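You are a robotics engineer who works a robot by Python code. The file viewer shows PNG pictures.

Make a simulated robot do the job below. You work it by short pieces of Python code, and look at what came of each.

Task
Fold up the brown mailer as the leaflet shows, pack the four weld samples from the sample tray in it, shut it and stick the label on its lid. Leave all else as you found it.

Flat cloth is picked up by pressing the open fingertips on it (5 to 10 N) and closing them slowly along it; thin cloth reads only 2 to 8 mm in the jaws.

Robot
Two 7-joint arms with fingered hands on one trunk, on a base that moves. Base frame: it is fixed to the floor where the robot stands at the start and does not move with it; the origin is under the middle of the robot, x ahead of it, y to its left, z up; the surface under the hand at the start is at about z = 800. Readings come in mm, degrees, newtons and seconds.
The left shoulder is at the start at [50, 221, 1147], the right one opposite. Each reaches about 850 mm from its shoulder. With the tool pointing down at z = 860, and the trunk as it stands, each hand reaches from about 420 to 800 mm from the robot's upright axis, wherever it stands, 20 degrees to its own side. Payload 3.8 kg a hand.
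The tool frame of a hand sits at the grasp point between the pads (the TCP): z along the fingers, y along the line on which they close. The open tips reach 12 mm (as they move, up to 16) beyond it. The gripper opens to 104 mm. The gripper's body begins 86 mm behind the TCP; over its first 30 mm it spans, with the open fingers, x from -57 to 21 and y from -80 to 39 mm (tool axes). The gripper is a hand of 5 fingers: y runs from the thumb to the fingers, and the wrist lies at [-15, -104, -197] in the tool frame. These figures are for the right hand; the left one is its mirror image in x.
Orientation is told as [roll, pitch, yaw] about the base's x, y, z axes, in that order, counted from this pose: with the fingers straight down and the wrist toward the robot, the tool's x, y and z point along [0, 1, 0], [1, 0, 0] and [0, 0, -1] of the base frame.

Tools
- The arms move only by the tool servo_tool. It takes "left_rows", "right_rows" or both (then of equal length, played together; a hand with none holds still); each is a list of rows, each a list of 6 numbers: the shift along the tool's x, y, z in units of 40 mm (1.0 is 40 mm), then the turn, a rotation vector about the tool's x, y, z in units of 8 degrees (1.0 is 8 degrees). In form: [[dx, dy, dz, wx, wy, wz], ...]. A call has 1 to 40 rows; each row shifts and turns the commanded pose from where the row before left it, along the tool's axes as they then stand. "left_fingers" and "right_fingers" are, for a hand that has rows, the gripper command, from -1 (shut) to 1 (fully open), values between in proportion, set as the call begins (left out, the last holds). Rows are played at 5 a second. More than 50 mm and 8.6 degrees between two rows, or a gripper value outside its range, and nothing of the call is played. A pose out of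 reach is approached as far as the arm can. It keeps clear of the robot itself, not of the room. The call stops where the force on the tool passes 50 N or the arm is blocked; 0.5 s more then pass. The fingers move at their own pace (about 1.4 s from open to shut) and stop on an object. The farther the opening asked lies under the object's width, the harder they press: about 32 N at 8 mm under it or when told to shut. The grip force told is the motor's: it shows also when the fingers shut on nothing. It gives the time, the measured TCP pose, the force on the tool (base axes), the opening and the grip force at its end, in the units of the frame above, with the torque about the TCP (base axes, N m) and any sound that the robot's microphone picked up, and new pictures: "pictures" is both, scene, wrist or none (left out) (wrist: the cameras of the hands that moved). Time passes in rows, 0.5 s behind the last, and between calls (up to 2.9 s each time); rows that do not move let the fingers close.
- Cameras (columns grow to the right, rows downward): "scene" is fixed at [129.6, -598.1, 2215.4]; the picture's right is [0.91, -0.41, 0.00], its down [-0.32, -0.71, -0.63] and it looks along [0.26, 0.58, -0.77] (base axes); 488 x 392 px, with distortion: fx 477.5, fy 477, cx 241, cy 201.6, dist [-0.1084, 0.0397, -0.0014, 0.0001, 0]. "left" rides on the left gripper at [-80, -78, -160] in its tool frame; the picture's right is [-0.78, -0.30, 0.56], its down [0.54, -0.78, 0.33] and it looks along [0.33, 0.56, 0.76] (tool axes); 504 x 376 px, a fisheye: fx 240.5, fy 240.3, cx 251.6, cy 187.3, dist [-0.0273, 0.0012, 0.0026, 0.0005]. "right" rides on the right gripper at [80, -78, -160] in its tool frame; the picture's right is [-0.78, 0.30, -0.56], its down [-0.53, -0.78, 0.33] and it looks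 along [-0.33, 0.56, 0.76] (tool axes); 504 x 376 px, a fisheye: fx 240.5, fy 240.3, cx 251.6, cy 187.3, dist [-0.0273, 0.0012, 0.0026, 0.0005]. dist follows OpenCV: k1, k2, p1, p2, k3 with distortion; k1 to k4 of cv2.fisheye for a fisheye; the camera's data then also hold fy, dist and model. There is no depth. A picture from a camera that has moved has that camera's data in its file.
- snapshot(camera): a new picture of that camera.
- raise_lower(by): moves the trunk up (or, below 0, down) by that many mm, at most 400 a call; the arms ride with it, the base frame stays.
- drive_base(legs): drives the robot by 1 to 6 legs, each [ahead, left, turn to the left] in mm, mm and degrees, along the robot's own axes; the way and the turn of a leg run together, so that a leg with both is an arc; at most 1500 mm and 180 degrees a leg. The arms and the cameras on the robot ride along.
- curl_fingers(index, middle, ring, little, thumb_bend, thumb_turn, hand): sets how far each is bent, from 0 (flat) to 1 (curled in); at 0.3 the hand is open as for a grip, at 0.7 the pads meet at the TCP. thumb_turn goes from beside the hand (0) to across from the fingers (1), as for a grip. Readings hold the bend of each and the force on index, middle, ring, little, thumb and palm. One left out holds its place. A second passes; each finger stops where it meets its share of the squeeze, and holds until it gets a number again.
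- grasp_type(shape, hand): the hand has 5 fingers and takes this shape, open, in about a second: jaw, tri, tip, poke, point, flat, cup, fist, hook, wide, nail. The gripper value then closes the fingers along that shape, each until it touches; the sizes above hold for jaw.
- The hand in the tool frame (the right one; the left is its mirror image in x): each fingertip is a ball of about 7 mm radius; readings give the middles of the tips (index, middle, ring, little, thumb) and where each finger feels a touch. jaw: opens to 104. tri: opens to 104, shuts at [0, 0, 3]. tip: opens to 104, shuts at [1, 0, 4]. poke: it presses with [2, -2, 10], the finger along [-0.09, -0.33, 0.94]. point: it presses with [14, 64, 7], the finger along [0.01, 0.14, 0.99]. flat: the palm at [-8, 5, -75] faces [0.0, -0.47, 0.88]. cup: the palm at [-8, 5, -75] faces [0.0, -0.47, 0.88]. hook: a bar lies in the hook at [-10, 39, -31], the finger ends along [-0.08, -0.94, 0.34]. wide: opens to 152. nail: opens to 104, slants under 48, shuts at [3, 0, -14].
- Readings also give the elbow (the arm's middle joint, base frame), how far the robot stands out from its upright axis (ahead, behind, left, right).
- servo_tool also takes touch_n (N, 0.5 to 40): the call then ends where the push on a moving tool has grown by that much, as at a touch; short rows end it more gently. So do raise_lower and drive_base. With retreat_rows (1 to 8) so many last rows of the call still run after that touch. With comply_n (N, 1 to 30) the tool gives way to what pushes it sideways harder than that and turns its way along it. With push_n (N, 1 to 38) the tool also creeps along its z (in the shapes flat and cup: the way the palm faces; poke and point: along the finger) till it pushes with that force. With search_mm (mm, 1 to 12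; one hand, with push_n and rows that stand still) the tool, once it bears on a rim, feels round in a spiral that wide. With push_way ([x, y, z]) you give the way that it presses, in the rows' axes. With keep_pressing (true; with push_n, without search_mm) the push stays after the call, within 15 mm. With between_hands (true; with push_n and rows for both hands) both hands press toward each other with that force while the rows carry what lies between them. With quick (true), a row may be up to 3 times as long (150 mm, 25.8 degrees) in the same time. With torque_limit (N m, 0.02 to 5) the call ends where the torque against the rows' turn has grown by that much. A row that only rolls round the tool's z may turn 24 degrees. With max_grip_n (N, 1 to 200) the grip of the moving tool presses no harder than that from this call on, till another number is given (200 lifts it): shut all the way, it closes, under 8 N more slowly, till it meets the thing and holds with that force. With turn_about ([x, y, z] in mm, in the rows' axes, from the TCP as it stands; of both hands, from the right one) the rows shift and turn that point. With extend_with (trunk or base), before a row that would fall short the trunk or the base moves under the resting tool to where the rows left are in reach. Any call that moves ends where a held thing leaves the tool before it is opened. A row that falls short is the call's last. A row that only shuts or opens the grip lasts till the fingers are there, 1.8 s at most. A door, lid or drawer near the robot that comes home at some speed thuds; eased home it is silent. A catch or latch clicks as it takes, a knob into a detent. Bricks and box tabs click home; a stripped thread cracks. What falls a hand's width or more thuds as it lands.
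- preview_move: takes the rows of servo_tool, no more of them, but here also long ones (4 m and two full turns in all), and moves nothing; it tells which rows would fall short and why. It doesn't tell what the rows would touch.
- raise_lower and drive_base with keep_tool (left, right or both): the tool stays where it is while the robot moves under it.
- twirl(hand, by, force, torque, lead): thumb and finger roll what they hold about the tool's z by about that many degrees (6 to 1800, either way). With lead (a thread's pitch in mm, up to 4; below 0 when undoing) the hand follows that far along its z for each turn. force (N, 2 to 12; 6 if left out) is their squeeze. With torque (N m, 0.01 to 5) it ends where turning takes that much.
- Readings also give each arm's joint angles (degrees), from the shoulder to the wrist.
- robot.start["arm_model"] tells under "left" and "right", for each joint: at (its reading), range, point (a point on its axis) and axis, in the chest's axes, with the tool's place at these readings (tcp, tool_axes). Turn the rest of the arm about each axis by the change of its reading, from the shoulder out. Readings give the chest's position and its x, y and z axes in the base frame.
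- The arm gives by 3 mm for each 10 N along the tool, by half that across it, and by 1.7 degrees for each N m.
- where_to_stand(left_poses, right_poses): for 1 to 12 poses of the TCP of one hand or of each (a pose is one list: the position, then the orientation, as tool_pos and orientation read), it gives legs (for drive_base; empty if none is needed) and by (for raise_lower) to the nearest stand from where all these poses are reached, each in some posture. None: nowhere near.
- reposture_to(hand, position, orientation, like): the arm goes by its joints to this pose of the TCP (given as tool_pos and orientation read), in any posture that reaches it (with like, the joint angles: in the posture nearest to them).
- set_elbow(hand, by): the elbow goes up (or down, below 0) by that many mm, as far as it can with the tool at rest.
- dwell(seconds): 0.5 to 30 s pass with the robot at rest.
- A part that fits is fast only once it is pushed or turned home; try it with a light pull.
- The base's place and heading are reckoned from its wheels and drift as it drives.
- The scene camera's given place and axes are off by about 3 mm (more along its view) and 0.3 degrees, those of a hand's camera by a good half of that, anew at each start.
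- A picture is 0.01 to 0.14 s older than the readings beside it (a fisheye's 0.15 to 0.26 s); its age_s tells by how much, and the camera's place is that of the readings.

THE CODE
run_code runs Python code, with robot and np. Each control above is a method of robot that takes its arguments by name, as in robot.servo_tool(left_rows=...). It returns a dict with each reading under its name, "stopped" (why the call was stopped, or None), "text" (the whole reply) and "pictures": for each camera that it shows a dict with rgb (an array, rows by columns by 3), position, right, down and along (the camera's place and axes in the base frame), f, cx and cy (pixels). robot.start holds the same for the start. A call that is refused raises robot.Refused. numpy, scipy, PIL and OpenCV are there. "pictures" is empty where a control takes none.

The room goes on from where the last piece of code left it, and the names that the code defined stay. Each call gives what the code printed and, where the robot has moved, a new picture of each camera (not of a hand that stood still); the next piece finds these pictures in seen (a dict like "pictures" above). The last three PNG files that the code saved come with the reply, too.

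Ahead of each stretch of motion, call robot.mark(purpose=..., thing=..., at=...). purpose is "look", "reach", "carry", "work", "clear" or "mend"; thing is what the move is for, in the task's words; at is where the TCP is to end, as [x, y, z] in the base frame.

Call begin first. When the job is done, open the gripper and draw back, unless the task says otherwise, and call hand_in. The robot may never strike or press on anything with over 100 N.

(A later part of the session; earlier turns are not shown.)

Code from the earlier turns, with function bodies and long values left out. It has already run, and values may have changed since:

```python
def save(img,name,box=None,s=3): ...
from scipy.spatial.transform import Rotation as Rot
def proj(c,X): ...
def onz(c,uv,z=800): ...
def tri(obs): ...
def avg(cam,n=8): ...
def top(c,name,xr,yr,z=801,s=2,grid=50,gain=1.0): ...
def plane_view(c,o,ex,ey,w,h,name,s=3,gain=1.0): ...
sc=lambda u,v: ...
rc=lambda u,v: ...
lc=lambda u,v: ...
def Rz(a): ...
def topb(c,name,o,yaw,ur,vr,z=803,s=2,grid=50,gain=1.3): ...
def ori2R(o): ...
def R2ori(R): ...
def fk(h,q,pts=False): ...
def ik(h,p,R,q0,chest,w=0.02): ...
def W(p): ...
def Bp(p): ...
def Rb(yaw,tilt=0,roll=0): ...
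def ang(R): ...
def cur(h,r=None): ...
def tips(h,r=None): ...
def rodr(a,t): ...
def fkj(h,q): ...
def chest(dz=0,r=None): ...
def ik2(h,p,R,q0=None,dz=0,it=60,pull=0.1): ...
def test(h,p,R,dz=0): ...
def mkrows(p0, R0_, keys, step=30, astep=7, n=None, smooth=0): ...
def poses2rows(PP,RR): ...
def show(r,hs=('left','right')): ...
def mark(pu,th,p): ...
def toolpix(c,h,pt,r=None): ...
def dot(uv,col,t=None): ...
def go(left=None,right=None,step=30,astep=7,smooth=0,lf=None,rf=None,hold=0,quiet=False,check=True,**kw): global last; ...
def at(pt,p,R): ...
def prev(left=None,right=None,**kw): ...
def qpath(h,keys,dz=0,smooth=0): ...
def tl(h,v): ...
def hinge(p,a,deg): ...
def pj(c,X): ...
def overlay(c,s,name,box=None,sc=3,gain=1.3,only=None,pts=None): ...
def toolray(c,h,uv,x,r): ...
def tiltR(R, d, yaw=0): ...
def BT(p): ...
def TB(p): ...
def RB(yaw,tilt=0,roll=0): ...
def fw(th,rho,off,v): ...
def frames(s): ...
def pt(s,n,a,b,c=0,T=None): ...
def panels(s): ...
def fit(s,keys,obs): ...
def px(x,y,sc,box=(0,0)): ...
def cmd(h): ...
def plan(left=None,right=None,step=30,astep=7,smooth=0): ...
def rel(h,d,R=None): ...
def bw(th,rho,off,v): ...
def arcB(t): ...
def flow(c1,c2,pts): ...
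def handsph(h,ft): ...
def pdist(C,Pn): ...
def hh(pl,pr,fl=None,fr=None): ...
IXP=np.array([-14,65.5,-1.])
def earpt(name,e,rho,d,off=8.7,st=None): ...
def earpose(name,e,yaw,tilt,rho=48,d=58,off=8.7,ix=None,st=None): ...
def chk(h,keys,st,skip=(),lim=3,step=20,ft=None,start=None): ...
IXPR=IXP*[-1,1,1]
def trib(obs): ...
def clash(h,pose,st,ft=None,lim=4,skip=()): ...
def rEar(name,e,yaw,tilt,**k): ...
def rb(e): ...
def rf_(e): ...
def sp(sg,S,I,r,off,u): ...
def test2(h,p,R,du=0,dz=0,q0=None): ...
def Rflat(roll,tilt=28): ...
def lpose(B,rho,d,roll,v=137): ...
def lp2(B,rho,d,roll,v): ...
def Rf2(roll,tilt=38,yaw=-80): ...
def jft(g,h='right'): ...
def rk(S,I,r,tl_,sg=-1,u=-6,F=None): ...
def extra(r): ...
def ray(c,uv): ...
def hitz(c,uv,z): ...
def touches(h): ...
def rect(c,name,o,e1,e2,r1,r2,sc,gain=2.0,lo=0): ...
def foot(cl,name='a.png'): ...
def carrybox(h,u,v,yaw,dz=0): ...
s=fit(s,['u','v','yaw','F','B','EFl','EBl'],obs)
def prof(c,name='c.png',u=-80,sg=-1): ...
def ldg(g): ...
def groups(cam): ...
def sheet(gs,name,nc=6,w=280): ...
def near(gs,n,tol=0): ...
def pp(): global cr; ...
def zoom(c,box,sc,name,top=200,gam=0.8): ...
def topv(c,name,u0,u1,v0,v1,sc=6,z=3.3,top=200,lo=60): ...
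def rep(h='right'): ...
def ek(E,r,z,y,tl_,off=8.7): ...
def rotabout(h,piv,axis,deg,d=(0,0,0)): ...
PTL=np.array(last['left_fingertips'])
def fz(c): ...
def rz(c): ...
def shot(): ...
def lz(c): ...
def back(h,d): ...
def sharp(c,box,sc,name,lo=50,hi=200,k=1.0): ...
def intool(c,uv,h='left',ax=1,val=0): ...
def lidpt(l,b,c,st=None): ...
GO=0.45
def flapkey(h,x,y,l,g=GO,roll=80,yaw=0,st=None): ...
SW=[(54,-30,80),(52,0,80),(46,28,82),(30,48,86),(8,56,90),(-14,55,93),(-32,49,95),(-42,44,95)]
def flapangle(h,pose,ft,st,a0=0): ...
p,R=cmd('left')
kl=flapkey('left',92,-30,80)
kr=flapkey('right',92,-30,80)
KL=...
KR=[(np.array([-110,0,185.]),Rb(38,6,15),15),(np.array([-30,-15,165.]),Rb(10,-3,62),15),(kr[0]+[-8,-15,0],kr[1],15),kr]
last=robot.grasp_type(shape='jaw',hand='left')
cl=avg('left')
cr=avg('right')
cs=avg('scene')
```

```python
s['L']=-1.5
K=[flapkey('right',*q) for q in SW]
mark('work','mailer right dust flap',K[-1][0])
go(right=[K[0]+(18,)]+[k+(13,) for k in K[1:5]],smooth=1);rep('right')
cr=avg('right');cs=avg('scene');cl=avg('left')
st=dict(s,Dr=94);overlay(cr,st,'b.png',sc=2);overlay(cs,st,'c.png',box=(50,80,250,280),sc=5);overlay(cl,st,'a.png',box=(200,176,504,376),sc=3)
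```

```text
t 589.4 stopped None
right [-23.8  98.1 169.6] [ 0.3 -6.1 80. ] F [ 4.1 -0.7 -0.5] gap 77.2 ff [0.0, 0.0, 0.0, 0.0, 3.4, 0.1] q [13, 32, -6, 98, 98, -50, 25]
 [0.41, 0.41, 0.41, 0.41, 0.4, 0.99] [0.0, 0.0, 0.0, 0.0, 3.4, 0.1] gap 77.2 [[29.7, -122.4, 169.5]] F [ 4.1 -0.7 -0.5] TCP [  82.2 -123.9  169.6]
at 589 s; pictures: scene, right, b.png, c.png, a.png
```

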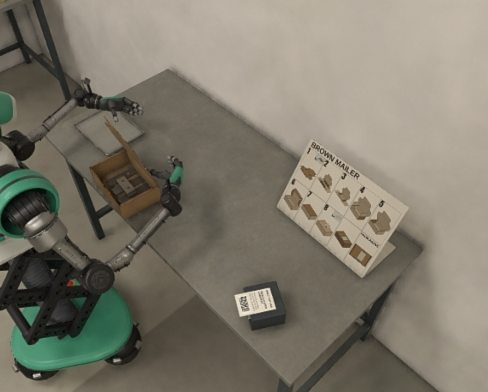

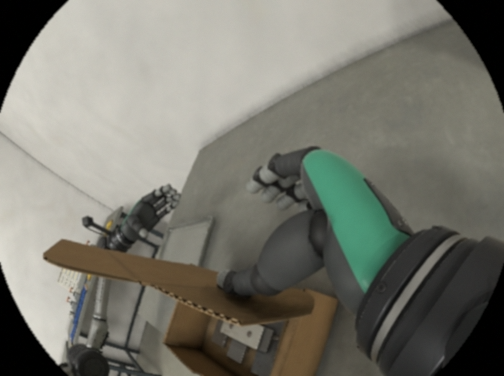

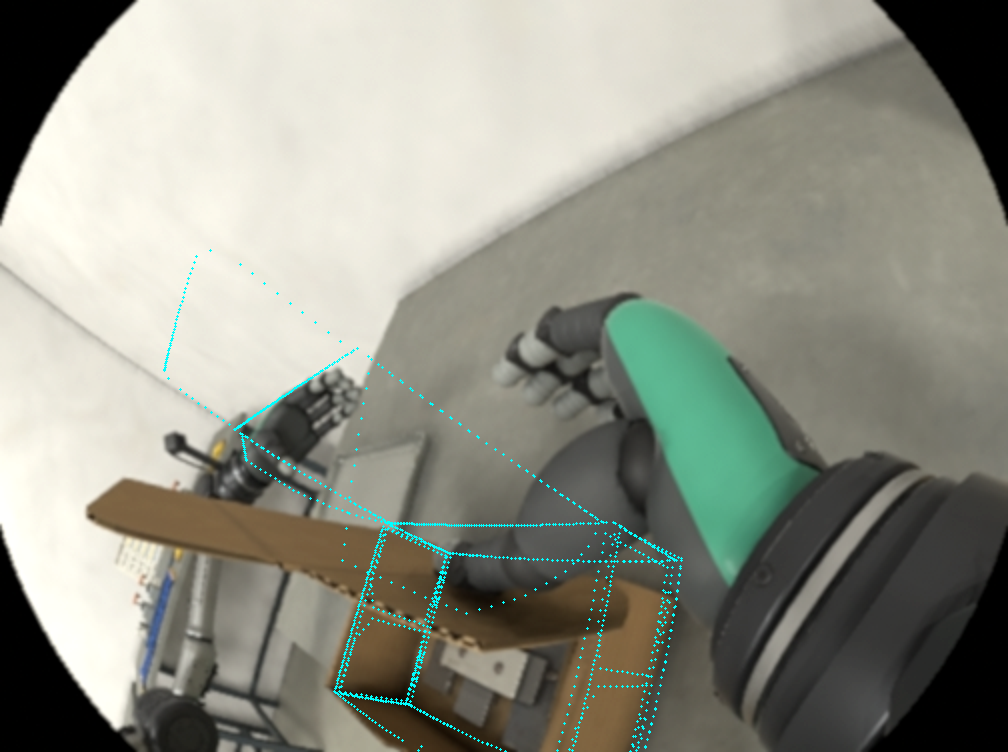

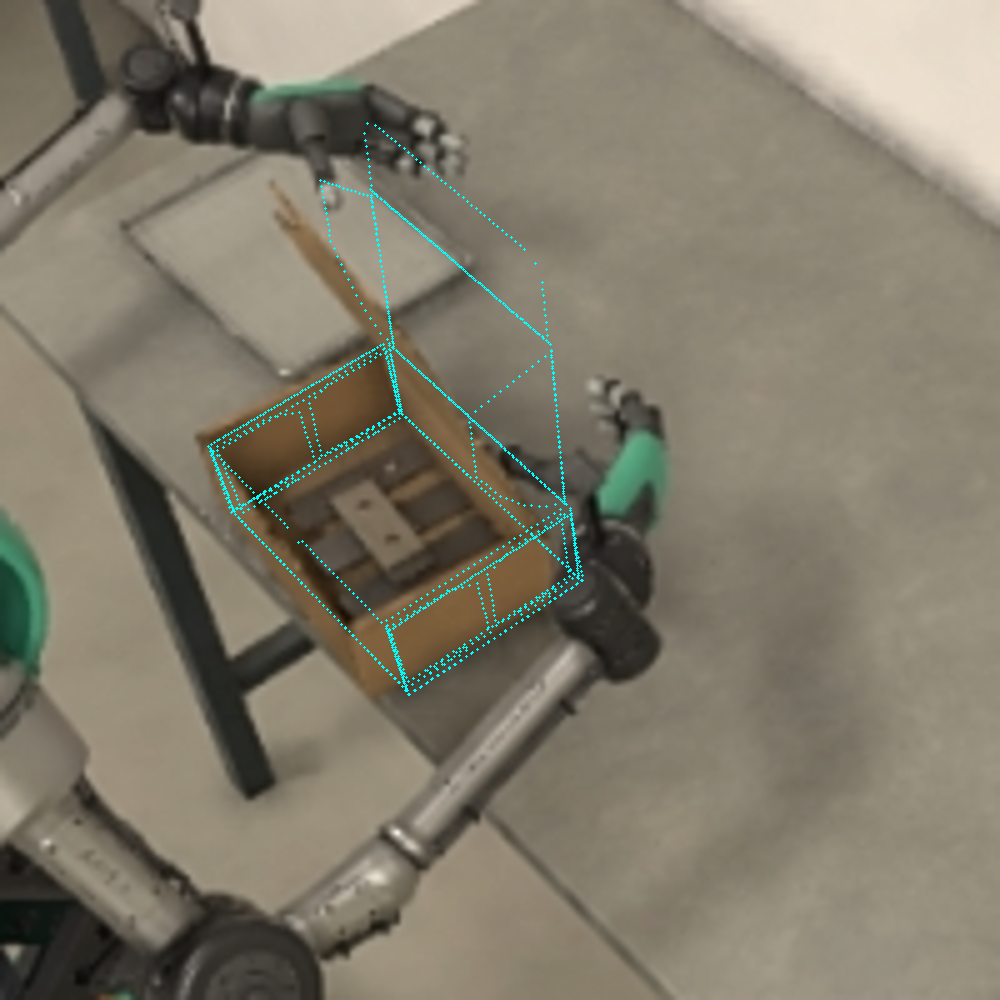

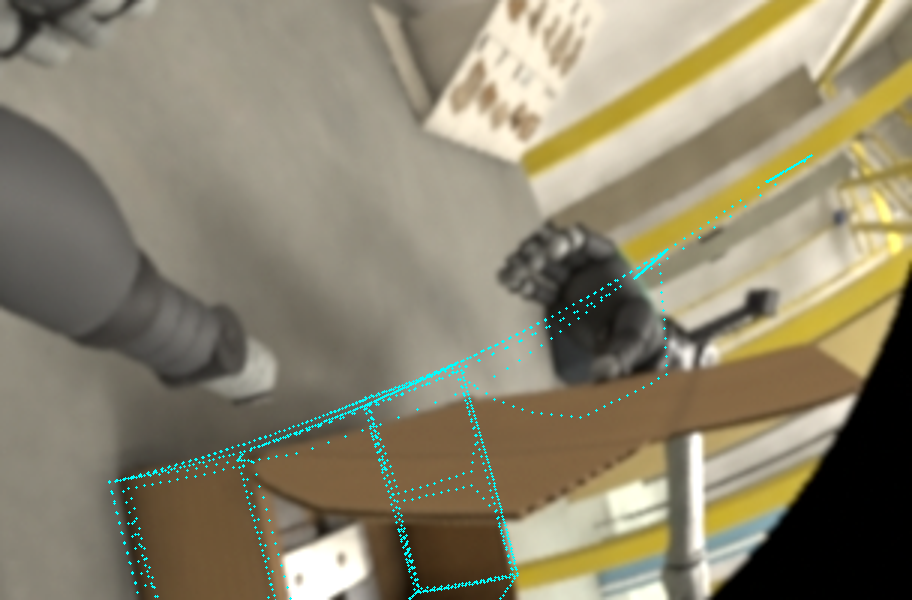

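```python
cs=avg('scene',16);cr=avg('right',12);cl=avg('left',12)
zoom(cs,(70,100,200,230),8,'c.png',top=220);zoom(cr,(30,220,350,376),3.5,'b.png',top=220);zoom(cl,(220,270,504,376),4,'a.png',top=220)
```

```text
at 589 s; pictures: c.png, b.png, a.png
```

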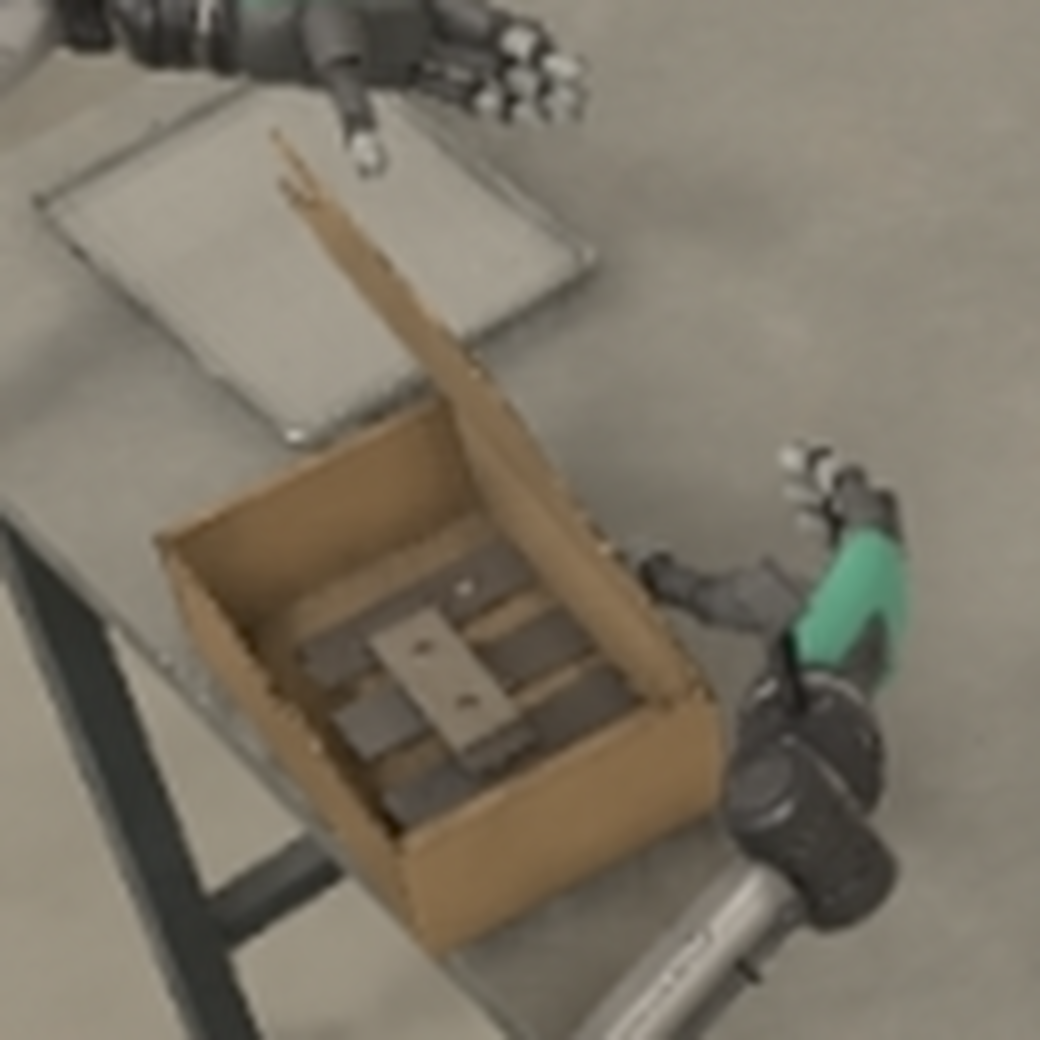

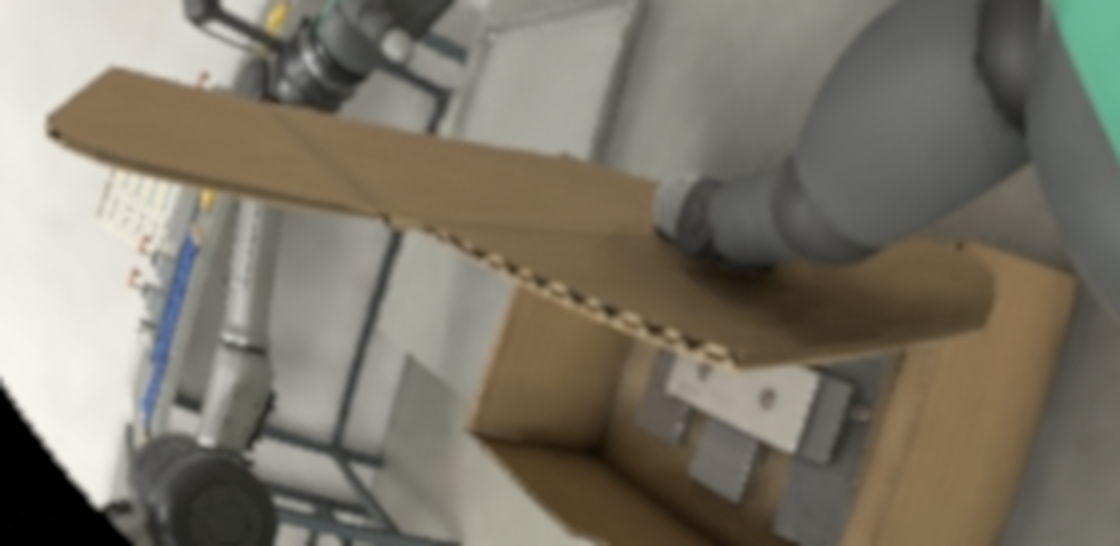

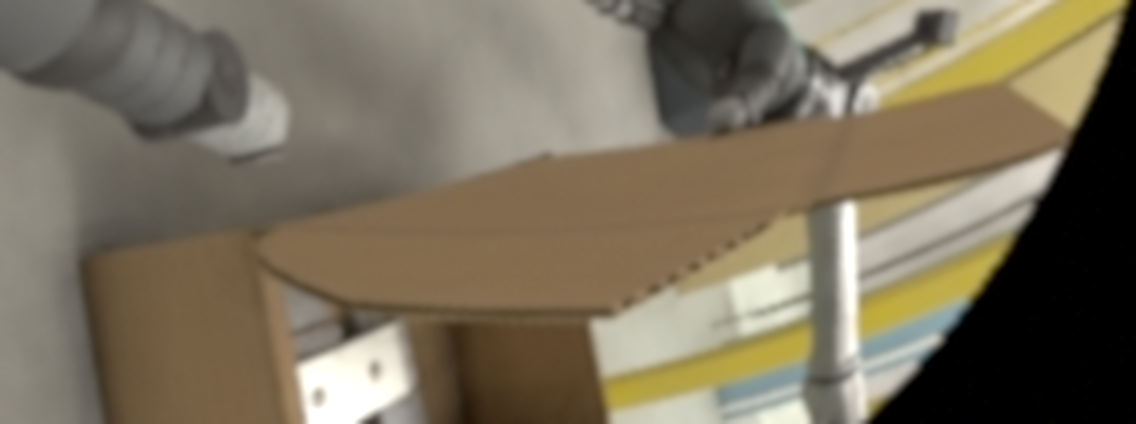

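```python
S=lambda x,y:px(x,y,8,(70,100));Rr=lambda x,y:px(x,y,3.5,(30,220));Ll=lambda x,y:px(x,y,4,(220,270))
obs=[(cs,S(158,542),('base',-82,126.5,79)),(cs,S(398,846),('base',-82,-126.5,79)),(cs,S(430,957),('base',-82,-126.5,-1.5)),(cs,S(728,803),('base',82,-126.5,-1.5)),
(cr,Rr(1075,275),('base',82,-126.5,-1.5)),(cr,Rr(965,243),('base',85,-126.5,79)),(cr,Rr(470,428),('base',-82,122,79)),(cr,Rr(605,445),('base',-79,117,1.6)),
(cl,Ll(82,262),('base',82,126.5,-1.5)),(cl,Ll(250,235),('base',85,126.5,79)),
(cr,Rr(385,217),('L',318,-112,0)),(cr,Rr(270,108),('L',318,112,0)),(cr,Rr(740,365),('Dr',287,-184,0)),(cr,Rr(990,325),('Dr',227,-184,0)),
(cl,Ll(812,207),('L',318,112,0)),(cl,Ll(852,112),('L',318,-112,0)),(cl,Ll(615,315),('Dl',287,184,0)),(cl,Ll(350,306),('Dl',227,184,0)),(cr,Rr(50,128),('T',388,-100,0))]
st=fit(dict(s,L=30,Dr=20),['u','v','yaw','L','Dr','Dl','T'],obs)
overlay(cr,st,'b.png',box=(30,220,350,376),sc=3.5);overlay(cs,st,'c.png',box=(70,100,200,230),sc=8);overlay(cl,st,'a.png',box=(220,270,504,376),sc=4)
T=np.linalg.inv(frames(st)['Dr']);p,R=cur('right');print('touch in flap frame',(T@np.r_[p+R@np.array(last['right_touch'][4]),1]).round(1),(T@np.r_[tips('right')[4],1]).round(1))
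```

```text
{'u': -121.3, 'v': 230.1, 'yaw': -6.4, 'L': 17.5, 'Dr': 4.9, 'Dl': 2.8, 'T': -0.1} res [-0.7, -1.2, -1.1, 1.6, -0.8, 1.2, -0.3, 0.2, 2.3, 3.4, 0.8, -1.2, -0.9, 1.3, -2.6, 2.9, -4.4, 2.0, -1.8, -0.5, 0.9, -1.6, -0.6, -2.9, 2.7, 1.0, 2.5, -0.0, 0.4, 1.4, 0.7, 2.3, -2.7, 0.4, -6.7, -0.7, -1.7, -0.2]
touch in flap frame [ 252.5 -124.9    1.6    1. ] [ 254.8 -122.7   -6.6    1. ]
at 589 s; pictures: b.png, c.png, a.png
```

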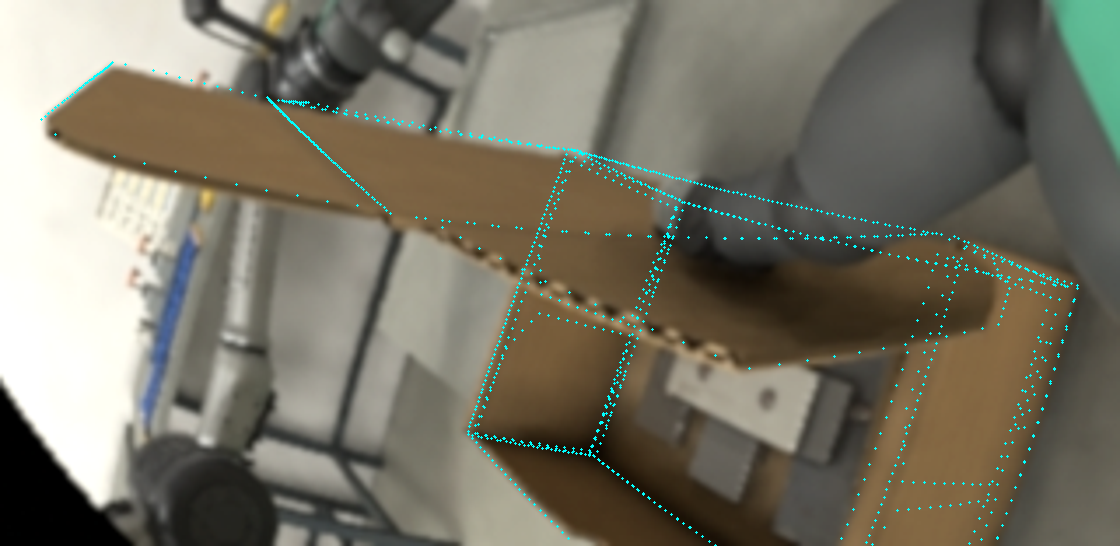

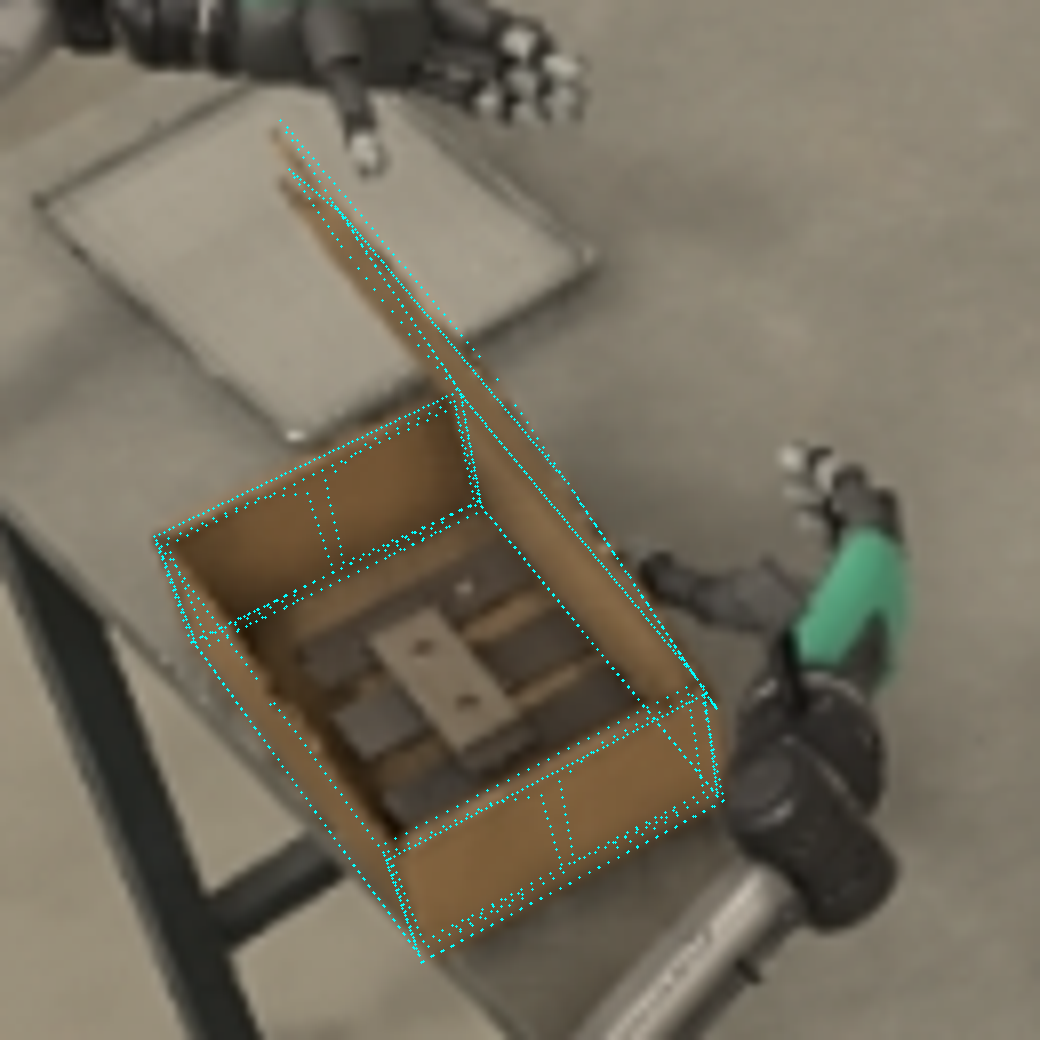

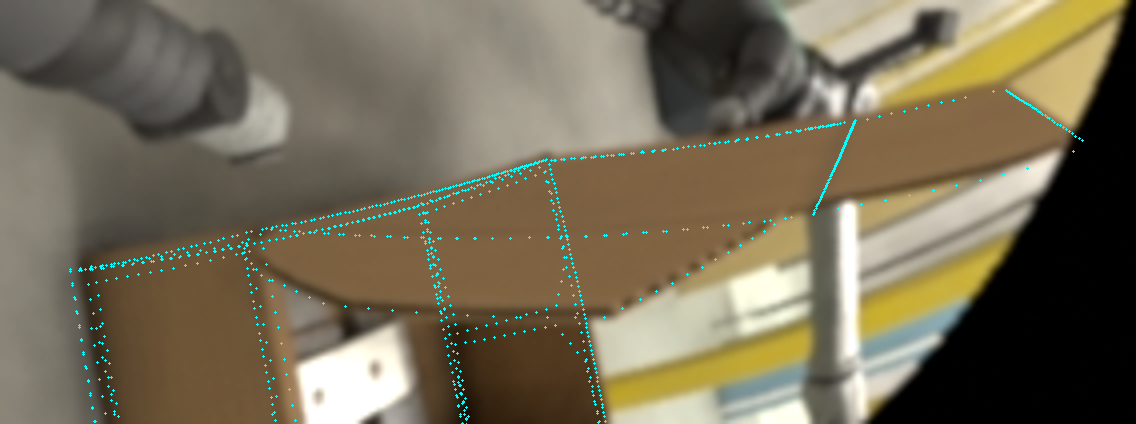

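```python
s=dict(st);s['Dl']=3;s['T']=0;s['L']=18.5
def rod(ax,deg): return Rot.from_rotvec(np.radians(deg)*np.array(ax,float)/np.linalg.norm(ax)).as_matrix()
def tft(g,h):
    a=(g+1)/2;y=7.5+52*a
    return np.array([[8.5,y,4],[-8.5,y,4],[-25,-6,-60],[-36.5,-8,-65],[0,-y-0.5,3]])*([1,1,1] if h=='right' else [-1,1,1])
def tuckkey(st,L,T,tilt,b=50,vb_=25,roll=0):
    t=dict(st,L=L,T=T);R=Rb(st['yaw'],tilt,roll)
    return at((0,0,3.5),pt(t,'T',318+b,vb_,0),R),t
def dkey(h,st,L,phi,psi,pitch=0,l=115,d=52,off=0,tp=(0,0,3.5),co=0):
    # hand level (plus pitch from above), psi=0 pointing inward, 90 pointing at the lid from the front
    sg=1 if h=='left' else -1;k='D'+h[0];t=dict(st,L=L,Dl=phi,Dr=phi)
    R=Rz(st['yaw'])@rod((0,-1,0),co)@Rb(sg*psi,0,-sg*(90-pitch))
    return at(tp,pt(t,k,159+l,sg*(114+d),off),R),t
s6=dict(s,L=6,Dr=3)
for L,T,tl in ((6,0,3),(6,5,30),(4,30,55),(2,60,72),(1,85,82),(1,105,88)):
    k,t=tuckkey(s6,L,T,tl);print(L,T,tl,np.round(k[0]),clash('left',k,t,ft=jft(-0.97,'left'),lim=6));test2('left',*k)
s7=dict(s6,T=57)
for L,ph,ps,pi in ((4,3,5,12),(4,10,35,12),(4,35,55,12),(4,60,62,12),(4,95,65,12),(25,95,65,12),(45,95,65,12),(53,95,65,12)):
    ks={}
    for h in ('right','left'):
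        ks[h],t=dkey(h,s7,L,ph,ps,pi);print(h,L,ph,ps,np.round(ks[h][0]),clash(h,ks[h],t,ft=tft(-0.95,h),lim=7))
    test2('right',*ks['right']);print('   hands',hh(ks['left'],ks['right'],fl=tft(-.95,'left'),fr=tft(-.95,'right')))
```

```text
6 0 3 [-45. 247. 292.] ['T/mt -1']
left [-45. 247. 292.] [-6.4  3.  -0. ] du 0 dz 0 err 0 [  59.    8.  -39.  109.   20. -112.   41.] elbow [-258.  484.  250.] wrist [-157.  274.  483.] d407
6 5 30 [-51. 247. 291.] ['T/lt -5']
left [-51. 247. 291.] [-6.4 30.   0. ] du 0 dz 0 err 0 [ 32.   2. -36. 128. -16. -91.  27.] elbow [-354.  454.  153.] wrist [-237.  283.  410.] d326
4 30 55 [-65. 249. 283.] ['T/lt -5']
left [-65. 249. 283.] [-6.4 55.   0. ] du 0 dz 0 err 0 [  7.   4. -39. 134. -43. -52.  34.] elbow [-476.  465.  110.] wrist [-284.  289.  311.] d299
2 60 72 [-77. 250. 265.] ['T/lt -2']
left [-77. 250. 265.] [-6.4 72.   0. ] du 0 dz 0 err 2 [-23. -21. -27. 128.  -8.   2. -24.] elbow [-611.  347.  153.] wrist [-295.  290.  226.] d327
1 85 82 [-81. 251. 245.] ['T/mt -1']
left [-81. 251. 245.] [-6.4 82.   0. ] du 0 dz 0 err 0 [-18. -10. -27. 119.  13.  20. -36.] elbow [-595.  402.  129.] wrist [-288.  289.  169.] d365
1 105 88 [-80. 251. 227.] ['T/mt -1']
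left [-80. 251. 227.] [-6.4 88.   0. ] du 0 dz 0 err 0 [-14.  -5. -27. 112.  14.  32. -33.] elbow [-577.  425.  119.] wrist [-278.  288.  130.] d398
right 4 3 5 [-61.  53. 195.] ['Dr/mt -0']
left 4 3 5 [-23. 389. 195.] ['Dl/mt -0']
right [-61.  53. 195.] [-11.4  -0.   78. ] du 0 dz 0 err 0 [  4.   3.  22. 115.  72. -70.  24.] elbow [-490.   -4.  111.] wrist [-202. -119.  222.] d386
   hands ('it', 'it', 315)
right 4 10 35 [-68.  55. 195.] ['Dr/mt -1']
left 4 10 35 [-31. 389. 195.] ['Dl/mt -1']
right [-68.  55. 195.] [-41.4  -0.   78. ] du 0 dz 0 err 0 [-15.   1.   8. 134.  33. -37.  56.] elbow [-587.   14.  118.] wrist [-276.  -23.  221.] d301
   hands ('t2', 't2', 297)
right 4 35 55 [-89.  67. 195.] ['Dr/mt -1']
left 4 35 55 [-53. 382. 195.] ['Dl/mt -1']
right [-89.  67. 195.] [-61.4  -0.   78. ] du 0 dz 0 err 0 [-25. -11.  -7. 139. -23. -29.  92.] elbow [-630.   82.  140.] wrist [-311.   65.  221.] d274
   hands ('t2', 't2', 260)
right 4 60 62 [-102.   85.  195.] ['Dr/mt -0']
left 4 60 62 [-71. 367. 195.] ['Dl/mt -0']
right [-102.   85.  195.] [-68.4  -0.   78. ] du 0 dz 0 err 0 [-26.  -6. -18. 139. -56. -37. 121.] elbow [-638.   61.  140.] wrist [-323.  110.  221.] d277
   hands ('wrist', 'wrist', 193)
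right 4 95 65 [-106.  117.  194.] ['Dr/it -2']
left 4 95 65 [-81. 337. 194.] ['Dl/it -2']
right [-106.  117.  194.] [-71.4   0.   78. ] du 0 dz 0 err 0 [-19.   4. -30. 135. -68. -53. 136.] elbow [-610.   18.  125.] wrist [-325.  153.  221.] d292
   hands ('wrist', 'wrist', 109)
right 25 95 65 [-143.  121.  168.] ['Dr/it -2']
left 25 95 65 [-118.  341.  168.] ['Dl/it -2']
right [-143.  121.  168.] [-71.4   0.   78. ] du 0 dz 0 err 0 [-24.  12. -34. 136. -75. -57. 148.] elbow [-633.  -21.  138.] wrist [-362.  157.  194.] d291
   hands ('wrist', 'wrist', 109)
right 45 95 65 [-167.  124.  131.] ['Dr/it -3']
left 45 95 65 [-142.  344.  131.] ['Dl/it -3']
right [-167.  124.  131.] [-71.4   0.   78. ] du 0 dz 0 err 0 [-25.  20. -38. 132. -80. -62. 159.] elbow [-633.  -58.  146.] wrist [-386.  160.  157.] d308
   hands ('wrist', 'wrist', 109)
right 53 95 65 [-173.  124.  115.] ['F/lm 2', 'EFr/lm 3', 'Dr/it -3', 'Sr/lm 0', 'str/l1 1']
left 53 95 65 [-148.  345.  115.] ['F/lm 2', 'EFl/lm 3', 'Dl/it -3', 'Sl/lm 0', 'stl/l1 1']
right [-173.  124.  115.] [-71.4   0.   78. ] du 0 dz 0 err 0 [-24.  22. -40. 130. -81. -64. 163.] elbow [-629.  -67.  148.] wrist [-392.  161.  141.] d320
   hands ('wrist', 'wrist', 109)
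at 589 s; pictures: none, as the robot has not moved
```

```python
kr,_=dkey('right',s7,6,3,5,12);kl,_=tuckkey(s6,6,0,3)
p,R=cmd('right');pl,Rl=cmd('left')
KR=[(p+[42,-5,2],R,12),(np.array([50,45,185.]),Rb(-6,-3,79),16),(np.array([62,2,202.]),kr[1],16)]
KL=[(np.array([62,445,230.]),Rb(0,-3,-58)),(np.array([70,400,340.]),Rb(-3,0,-25)),(np.array([85,255,372.]),kl[1])]
chk('right',KR,s6,lim=8);chk('left',KL,s6,lim=12);prev(left=KL,right=KR,smooth=2)
mark('mend','mailer right dust flap',KR[-1][0])
go(left=KL,right=KR,smooth=2,lf=0.1);rep('right')
cs=avg('scene',8);overlay(cs,s6,'c.png',box=(70,90,200,230),sc=7)
cr=avg('right');overlay(cr,s6,'b.png',sc=2)
```

```text
[ 112. -120.  170.] [ 0.3 -6.1 80. ] ['L/tt 7', 'Dr/t1 -7']
   [ 123. -121.  170.] [ 0.3 -6.1 80. ] ['L/tt 1', 'Dr/t1 -9']
   [ 134. -121.  170.] [ 0.3 -6.1 80. ] ['L/tt 4', 'Dr/t2 -9']
   [ 145. -121.  171.] [ 0.3 -6.1 80. ] ['Dr/t2 2']
  nearest to other hand ('tt', 'it', 311)
  nearest to other hand ('tt', 'it', 238)
13 rows: every row is in reach
t 593.0 stopped None
left [ 85.9 255.9 373.4] [-6.5  3.1  0.1] F [-0.6 -0.3  0.7] gap 57.8 ff [0.1, 0.0, 0.1, 0.0, 0.1, 0.0] q [87, 8, -46, 71, 37, -95, 35]
right [ 61.4   1.7 202.6] [-11.4   0.2  77.8] F [ 0.5 -0.1 -0.8] gap 77.3 ff [0.0, 0.0, 0.1, 0.1, 0.0, 0.1] q [24, 33, -1, 83, 97, -49, 19]
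 [0.41, 0.41, 0.41, 0.41, 0.4, 0.99] [0.0, 0.0, 0.1, 0.1, 0.0, 0.1] gap 77.3 [] F [ 0.5 -0.1 -0.8] TCP [ 207.  -206.6  202.6]
at 593 s; pictures: scene, right, left, c.png, b.png
```

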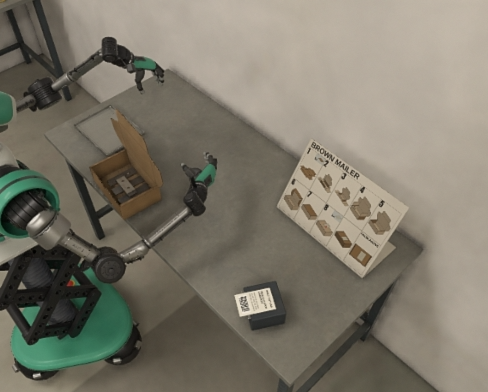

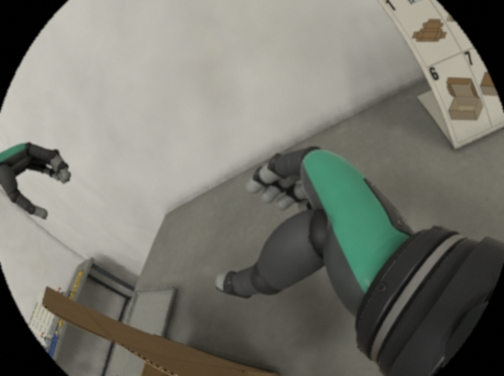

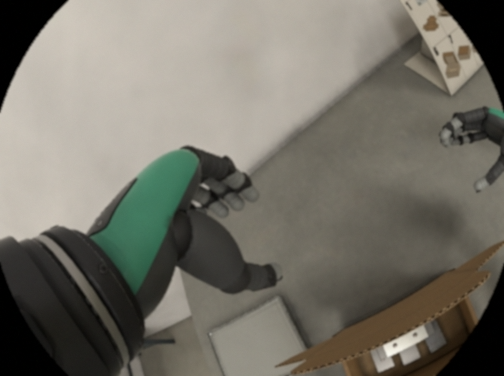

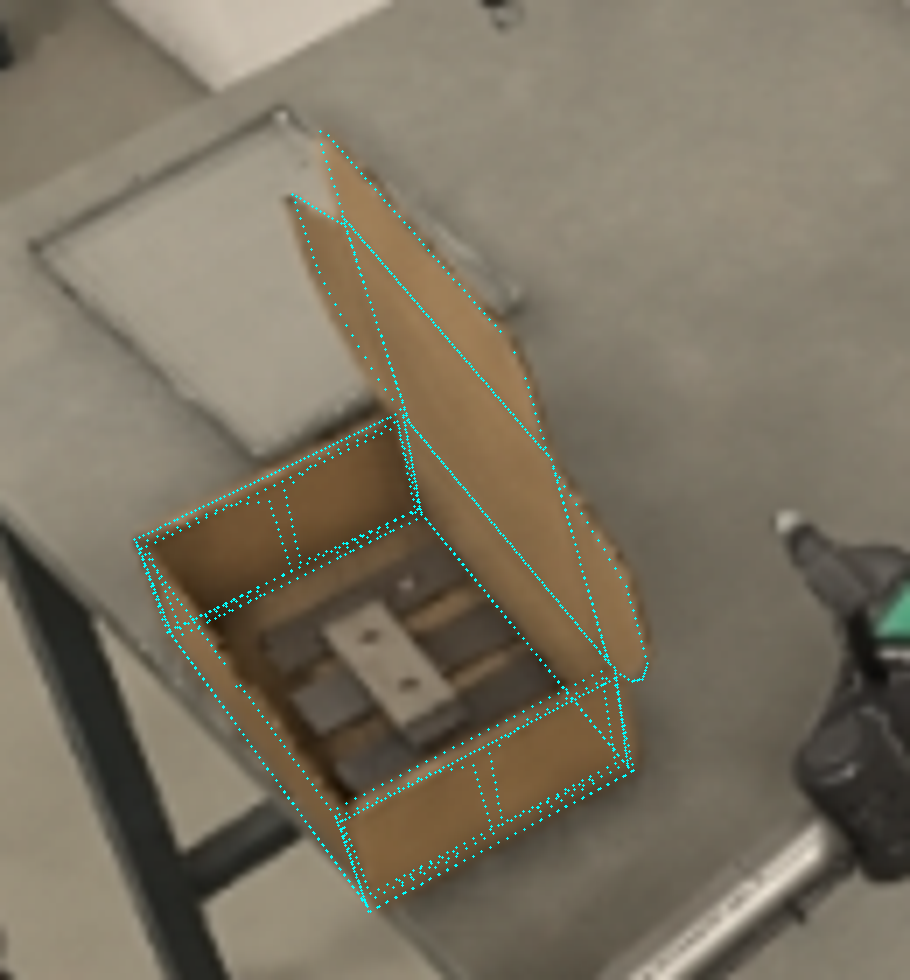

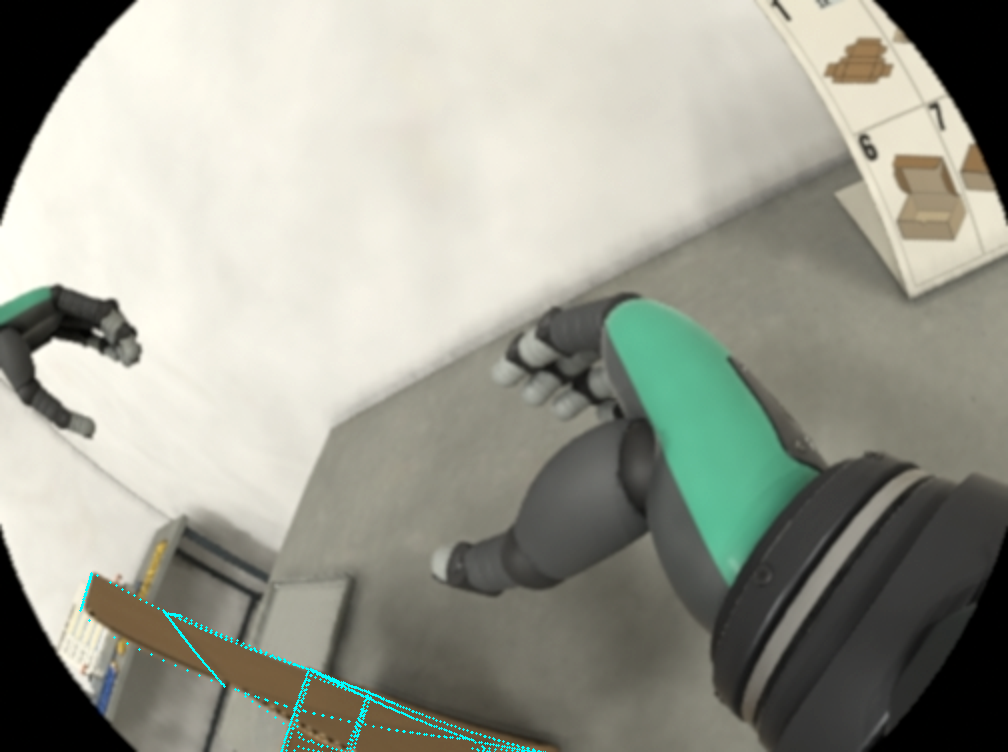

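```python
s=dict(s6,L=6.5,v=228.5)
mark('reach','mailer tuck flap',(-44,256,373))
last=robot.drive_base(legs=[[-130,0,0]]);show(last);print(extra(last),Bp(np.r_[last['robot x, y, heading'][:2],800]),last['robot x, y, heading'])
last=robot.grasp_type(shape='tri',hand='right')
cs=avg('scene',8);cr=avg('right');cl=avg('left')
overlay(cs,s,'c.png',box=(70,70,200,230),sc=6);overlay(cr,s,'b.png',sc=2.2);overlay(cl,s,'a.png',sc=2.2)
```

```text
t 595.0 stopped None
left [-46.9 255.6 373.5] [-6.5  3.1  0.1] F [-0.7  1.1  0.2] gap 57.8 ff [0.0, 0.0, 0.0, 0.1, 0.0, 0.1] q [87, 8, -46, 71, 37, -95, 35]
right [-70.6   3.8 201.7] [-11.3   0.2  77.7] F [-0.  -1.3 -0.3] gap 77.3 ff [0.0, 0.1, 0.0, 0.1, 0.0, 0.0] q [24, 33, -1, 83, 97, -49, 19]
[] [-678.25180911  246.2561338     0.        ] [-307.7, 537.7, 18.2]
at 597 s; pictures: scene, right, left, c.png, b.png, a.png
```

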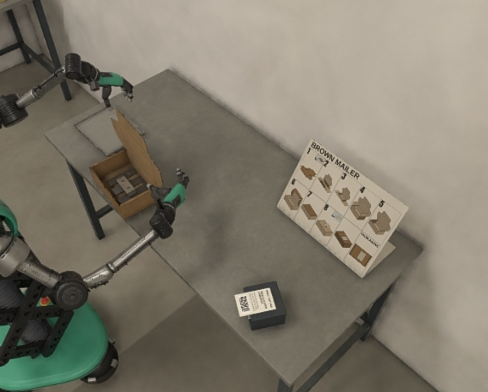

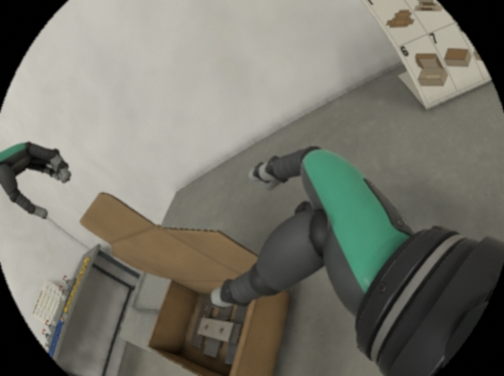

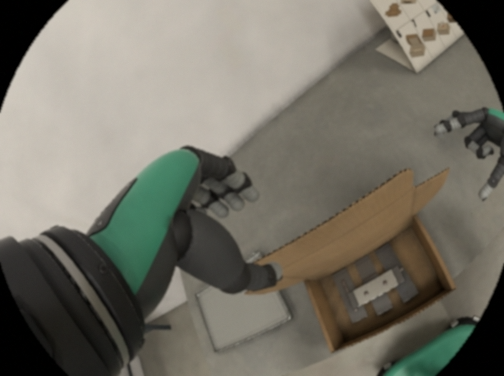

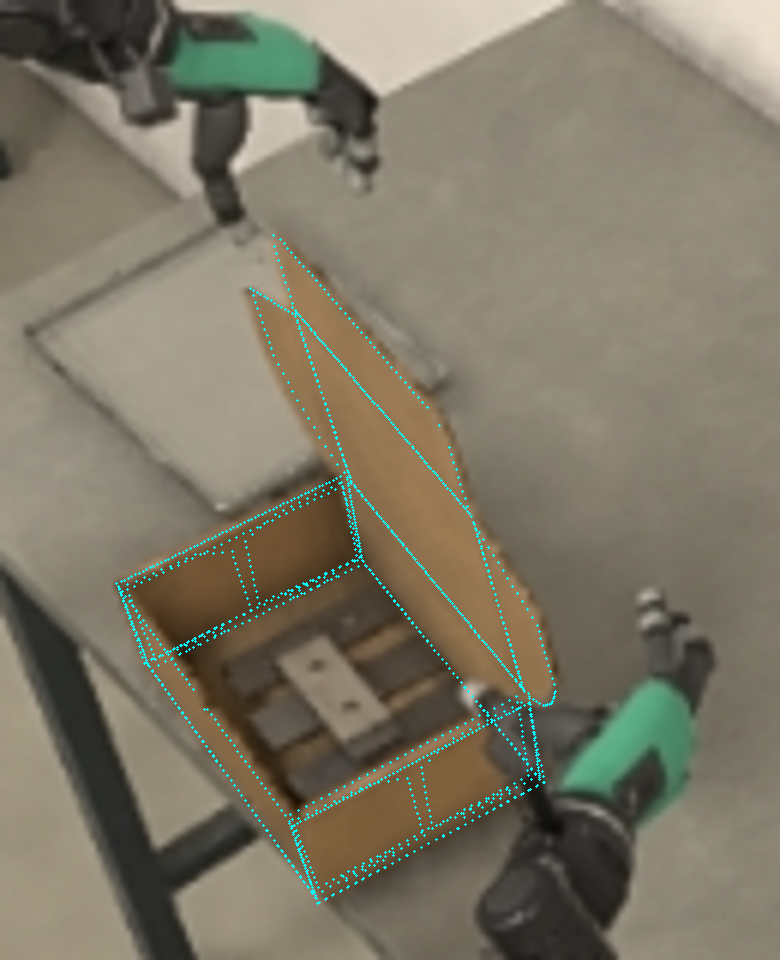

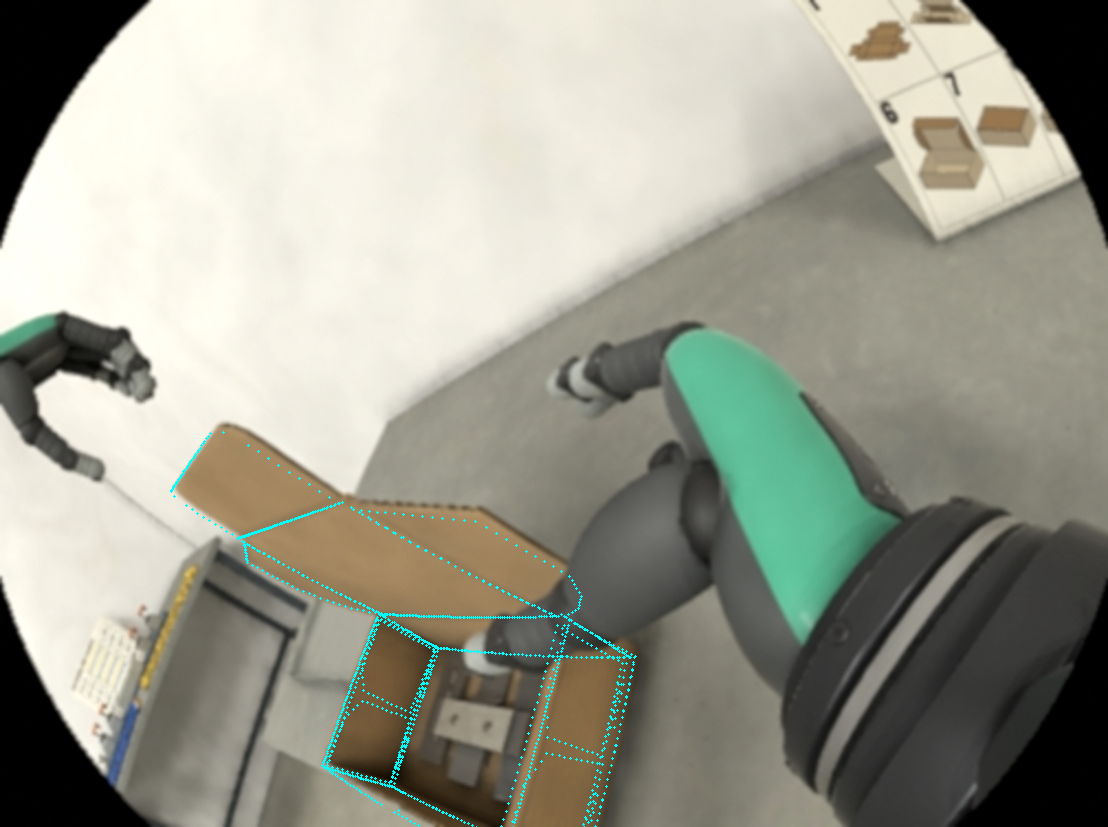

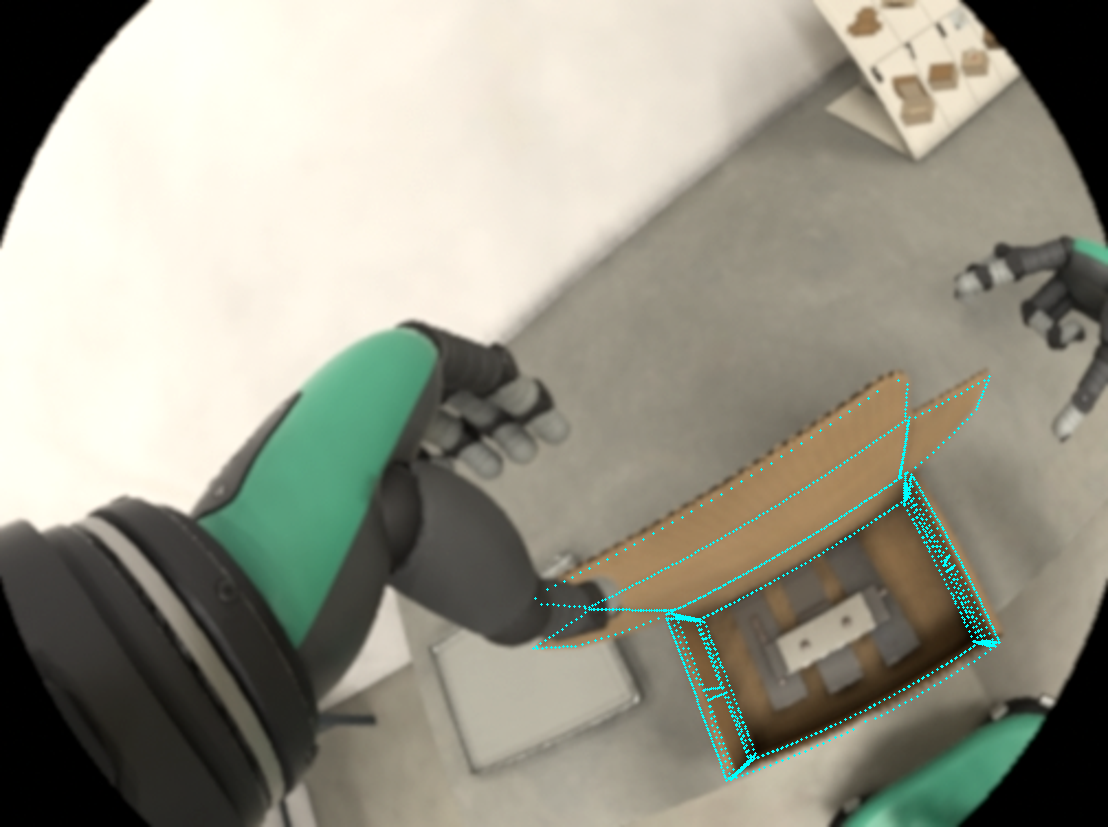

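```python
Rr=lambda x,y:px(x,y,2.2);Ll=Rr
obs=[(cr,Rr(343,494),('L',318,-112,0)),(cr,Rr(241,535),('L',318,112,0)),(cr,Rr(480,508),('Dr',287,-184,0)),(cr,Rr(322,768),('base',-82,124,79)),(cr,Rr(638,650),('base',82,-126.5,-1.5)),(cr,Rr(378,615),('base',85,120,79)),
(cl,Ll(988,369),('Dr',287,-184,0)),(cl,Ll(910,413),('L',318,-112,0)),(cl,Ll(1000,640),('base',-83,-126.5,79)),(cl,Ll(733,776),('base',-83,126.5,79)),(cl,Ll(668,614),('base',85,126.5,79)),(cl,Ll(537,646),('Dl',287,184,0))]
s=fit(s,['u','v','yaw','L','Dr'],obs)
overlay(cr,s,'b.png',box=(60,170,320,376),sc=4);overlay(cl,s,'a.png',box=(230,150,480,376),sc=4)
L0=s['L'];TK=[(L0,0,3),(L0,4,25),(L0-1,16,45),(L0-1,38,62),(L0-2,62,74),(L0-3,85,83),(L0-3,106,88)]
KT=[tuckkey(s,*q)[0] for q in TK];print(np.round([k[0] for k in KT]))
prev(left=[(KT[0][0]+[0,0,25],KT[0][1])]+KT)
```

```text
{'u': -120.1, 'v': 225.3, 'yaw': -5.9, 'L': 6.1, 'Dr': 2.0} res [1.1, 1.0, -0.7, 0.8, 1.3, 0.6, 0.5, -0.9, 1.5, 1.5, 1.0, -0.8, -0.3, -0.1, -1.7, -0.4, 2.1, -1.1, -2.0, 2.1, -1.3, 0.1, -0.8, 0.3]
[[-44. 243. 292.]
 [-49. 243. 291.]
 [-57. 244. 288.]
 [-74. 246. 278.]
 [-84. 247. 262.]
 [-86. 247. 243.]
 [-84. 247. 225.]]
15 rows: every row is in reach
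at 599 s; pictures: scene, b.png, a.png
```

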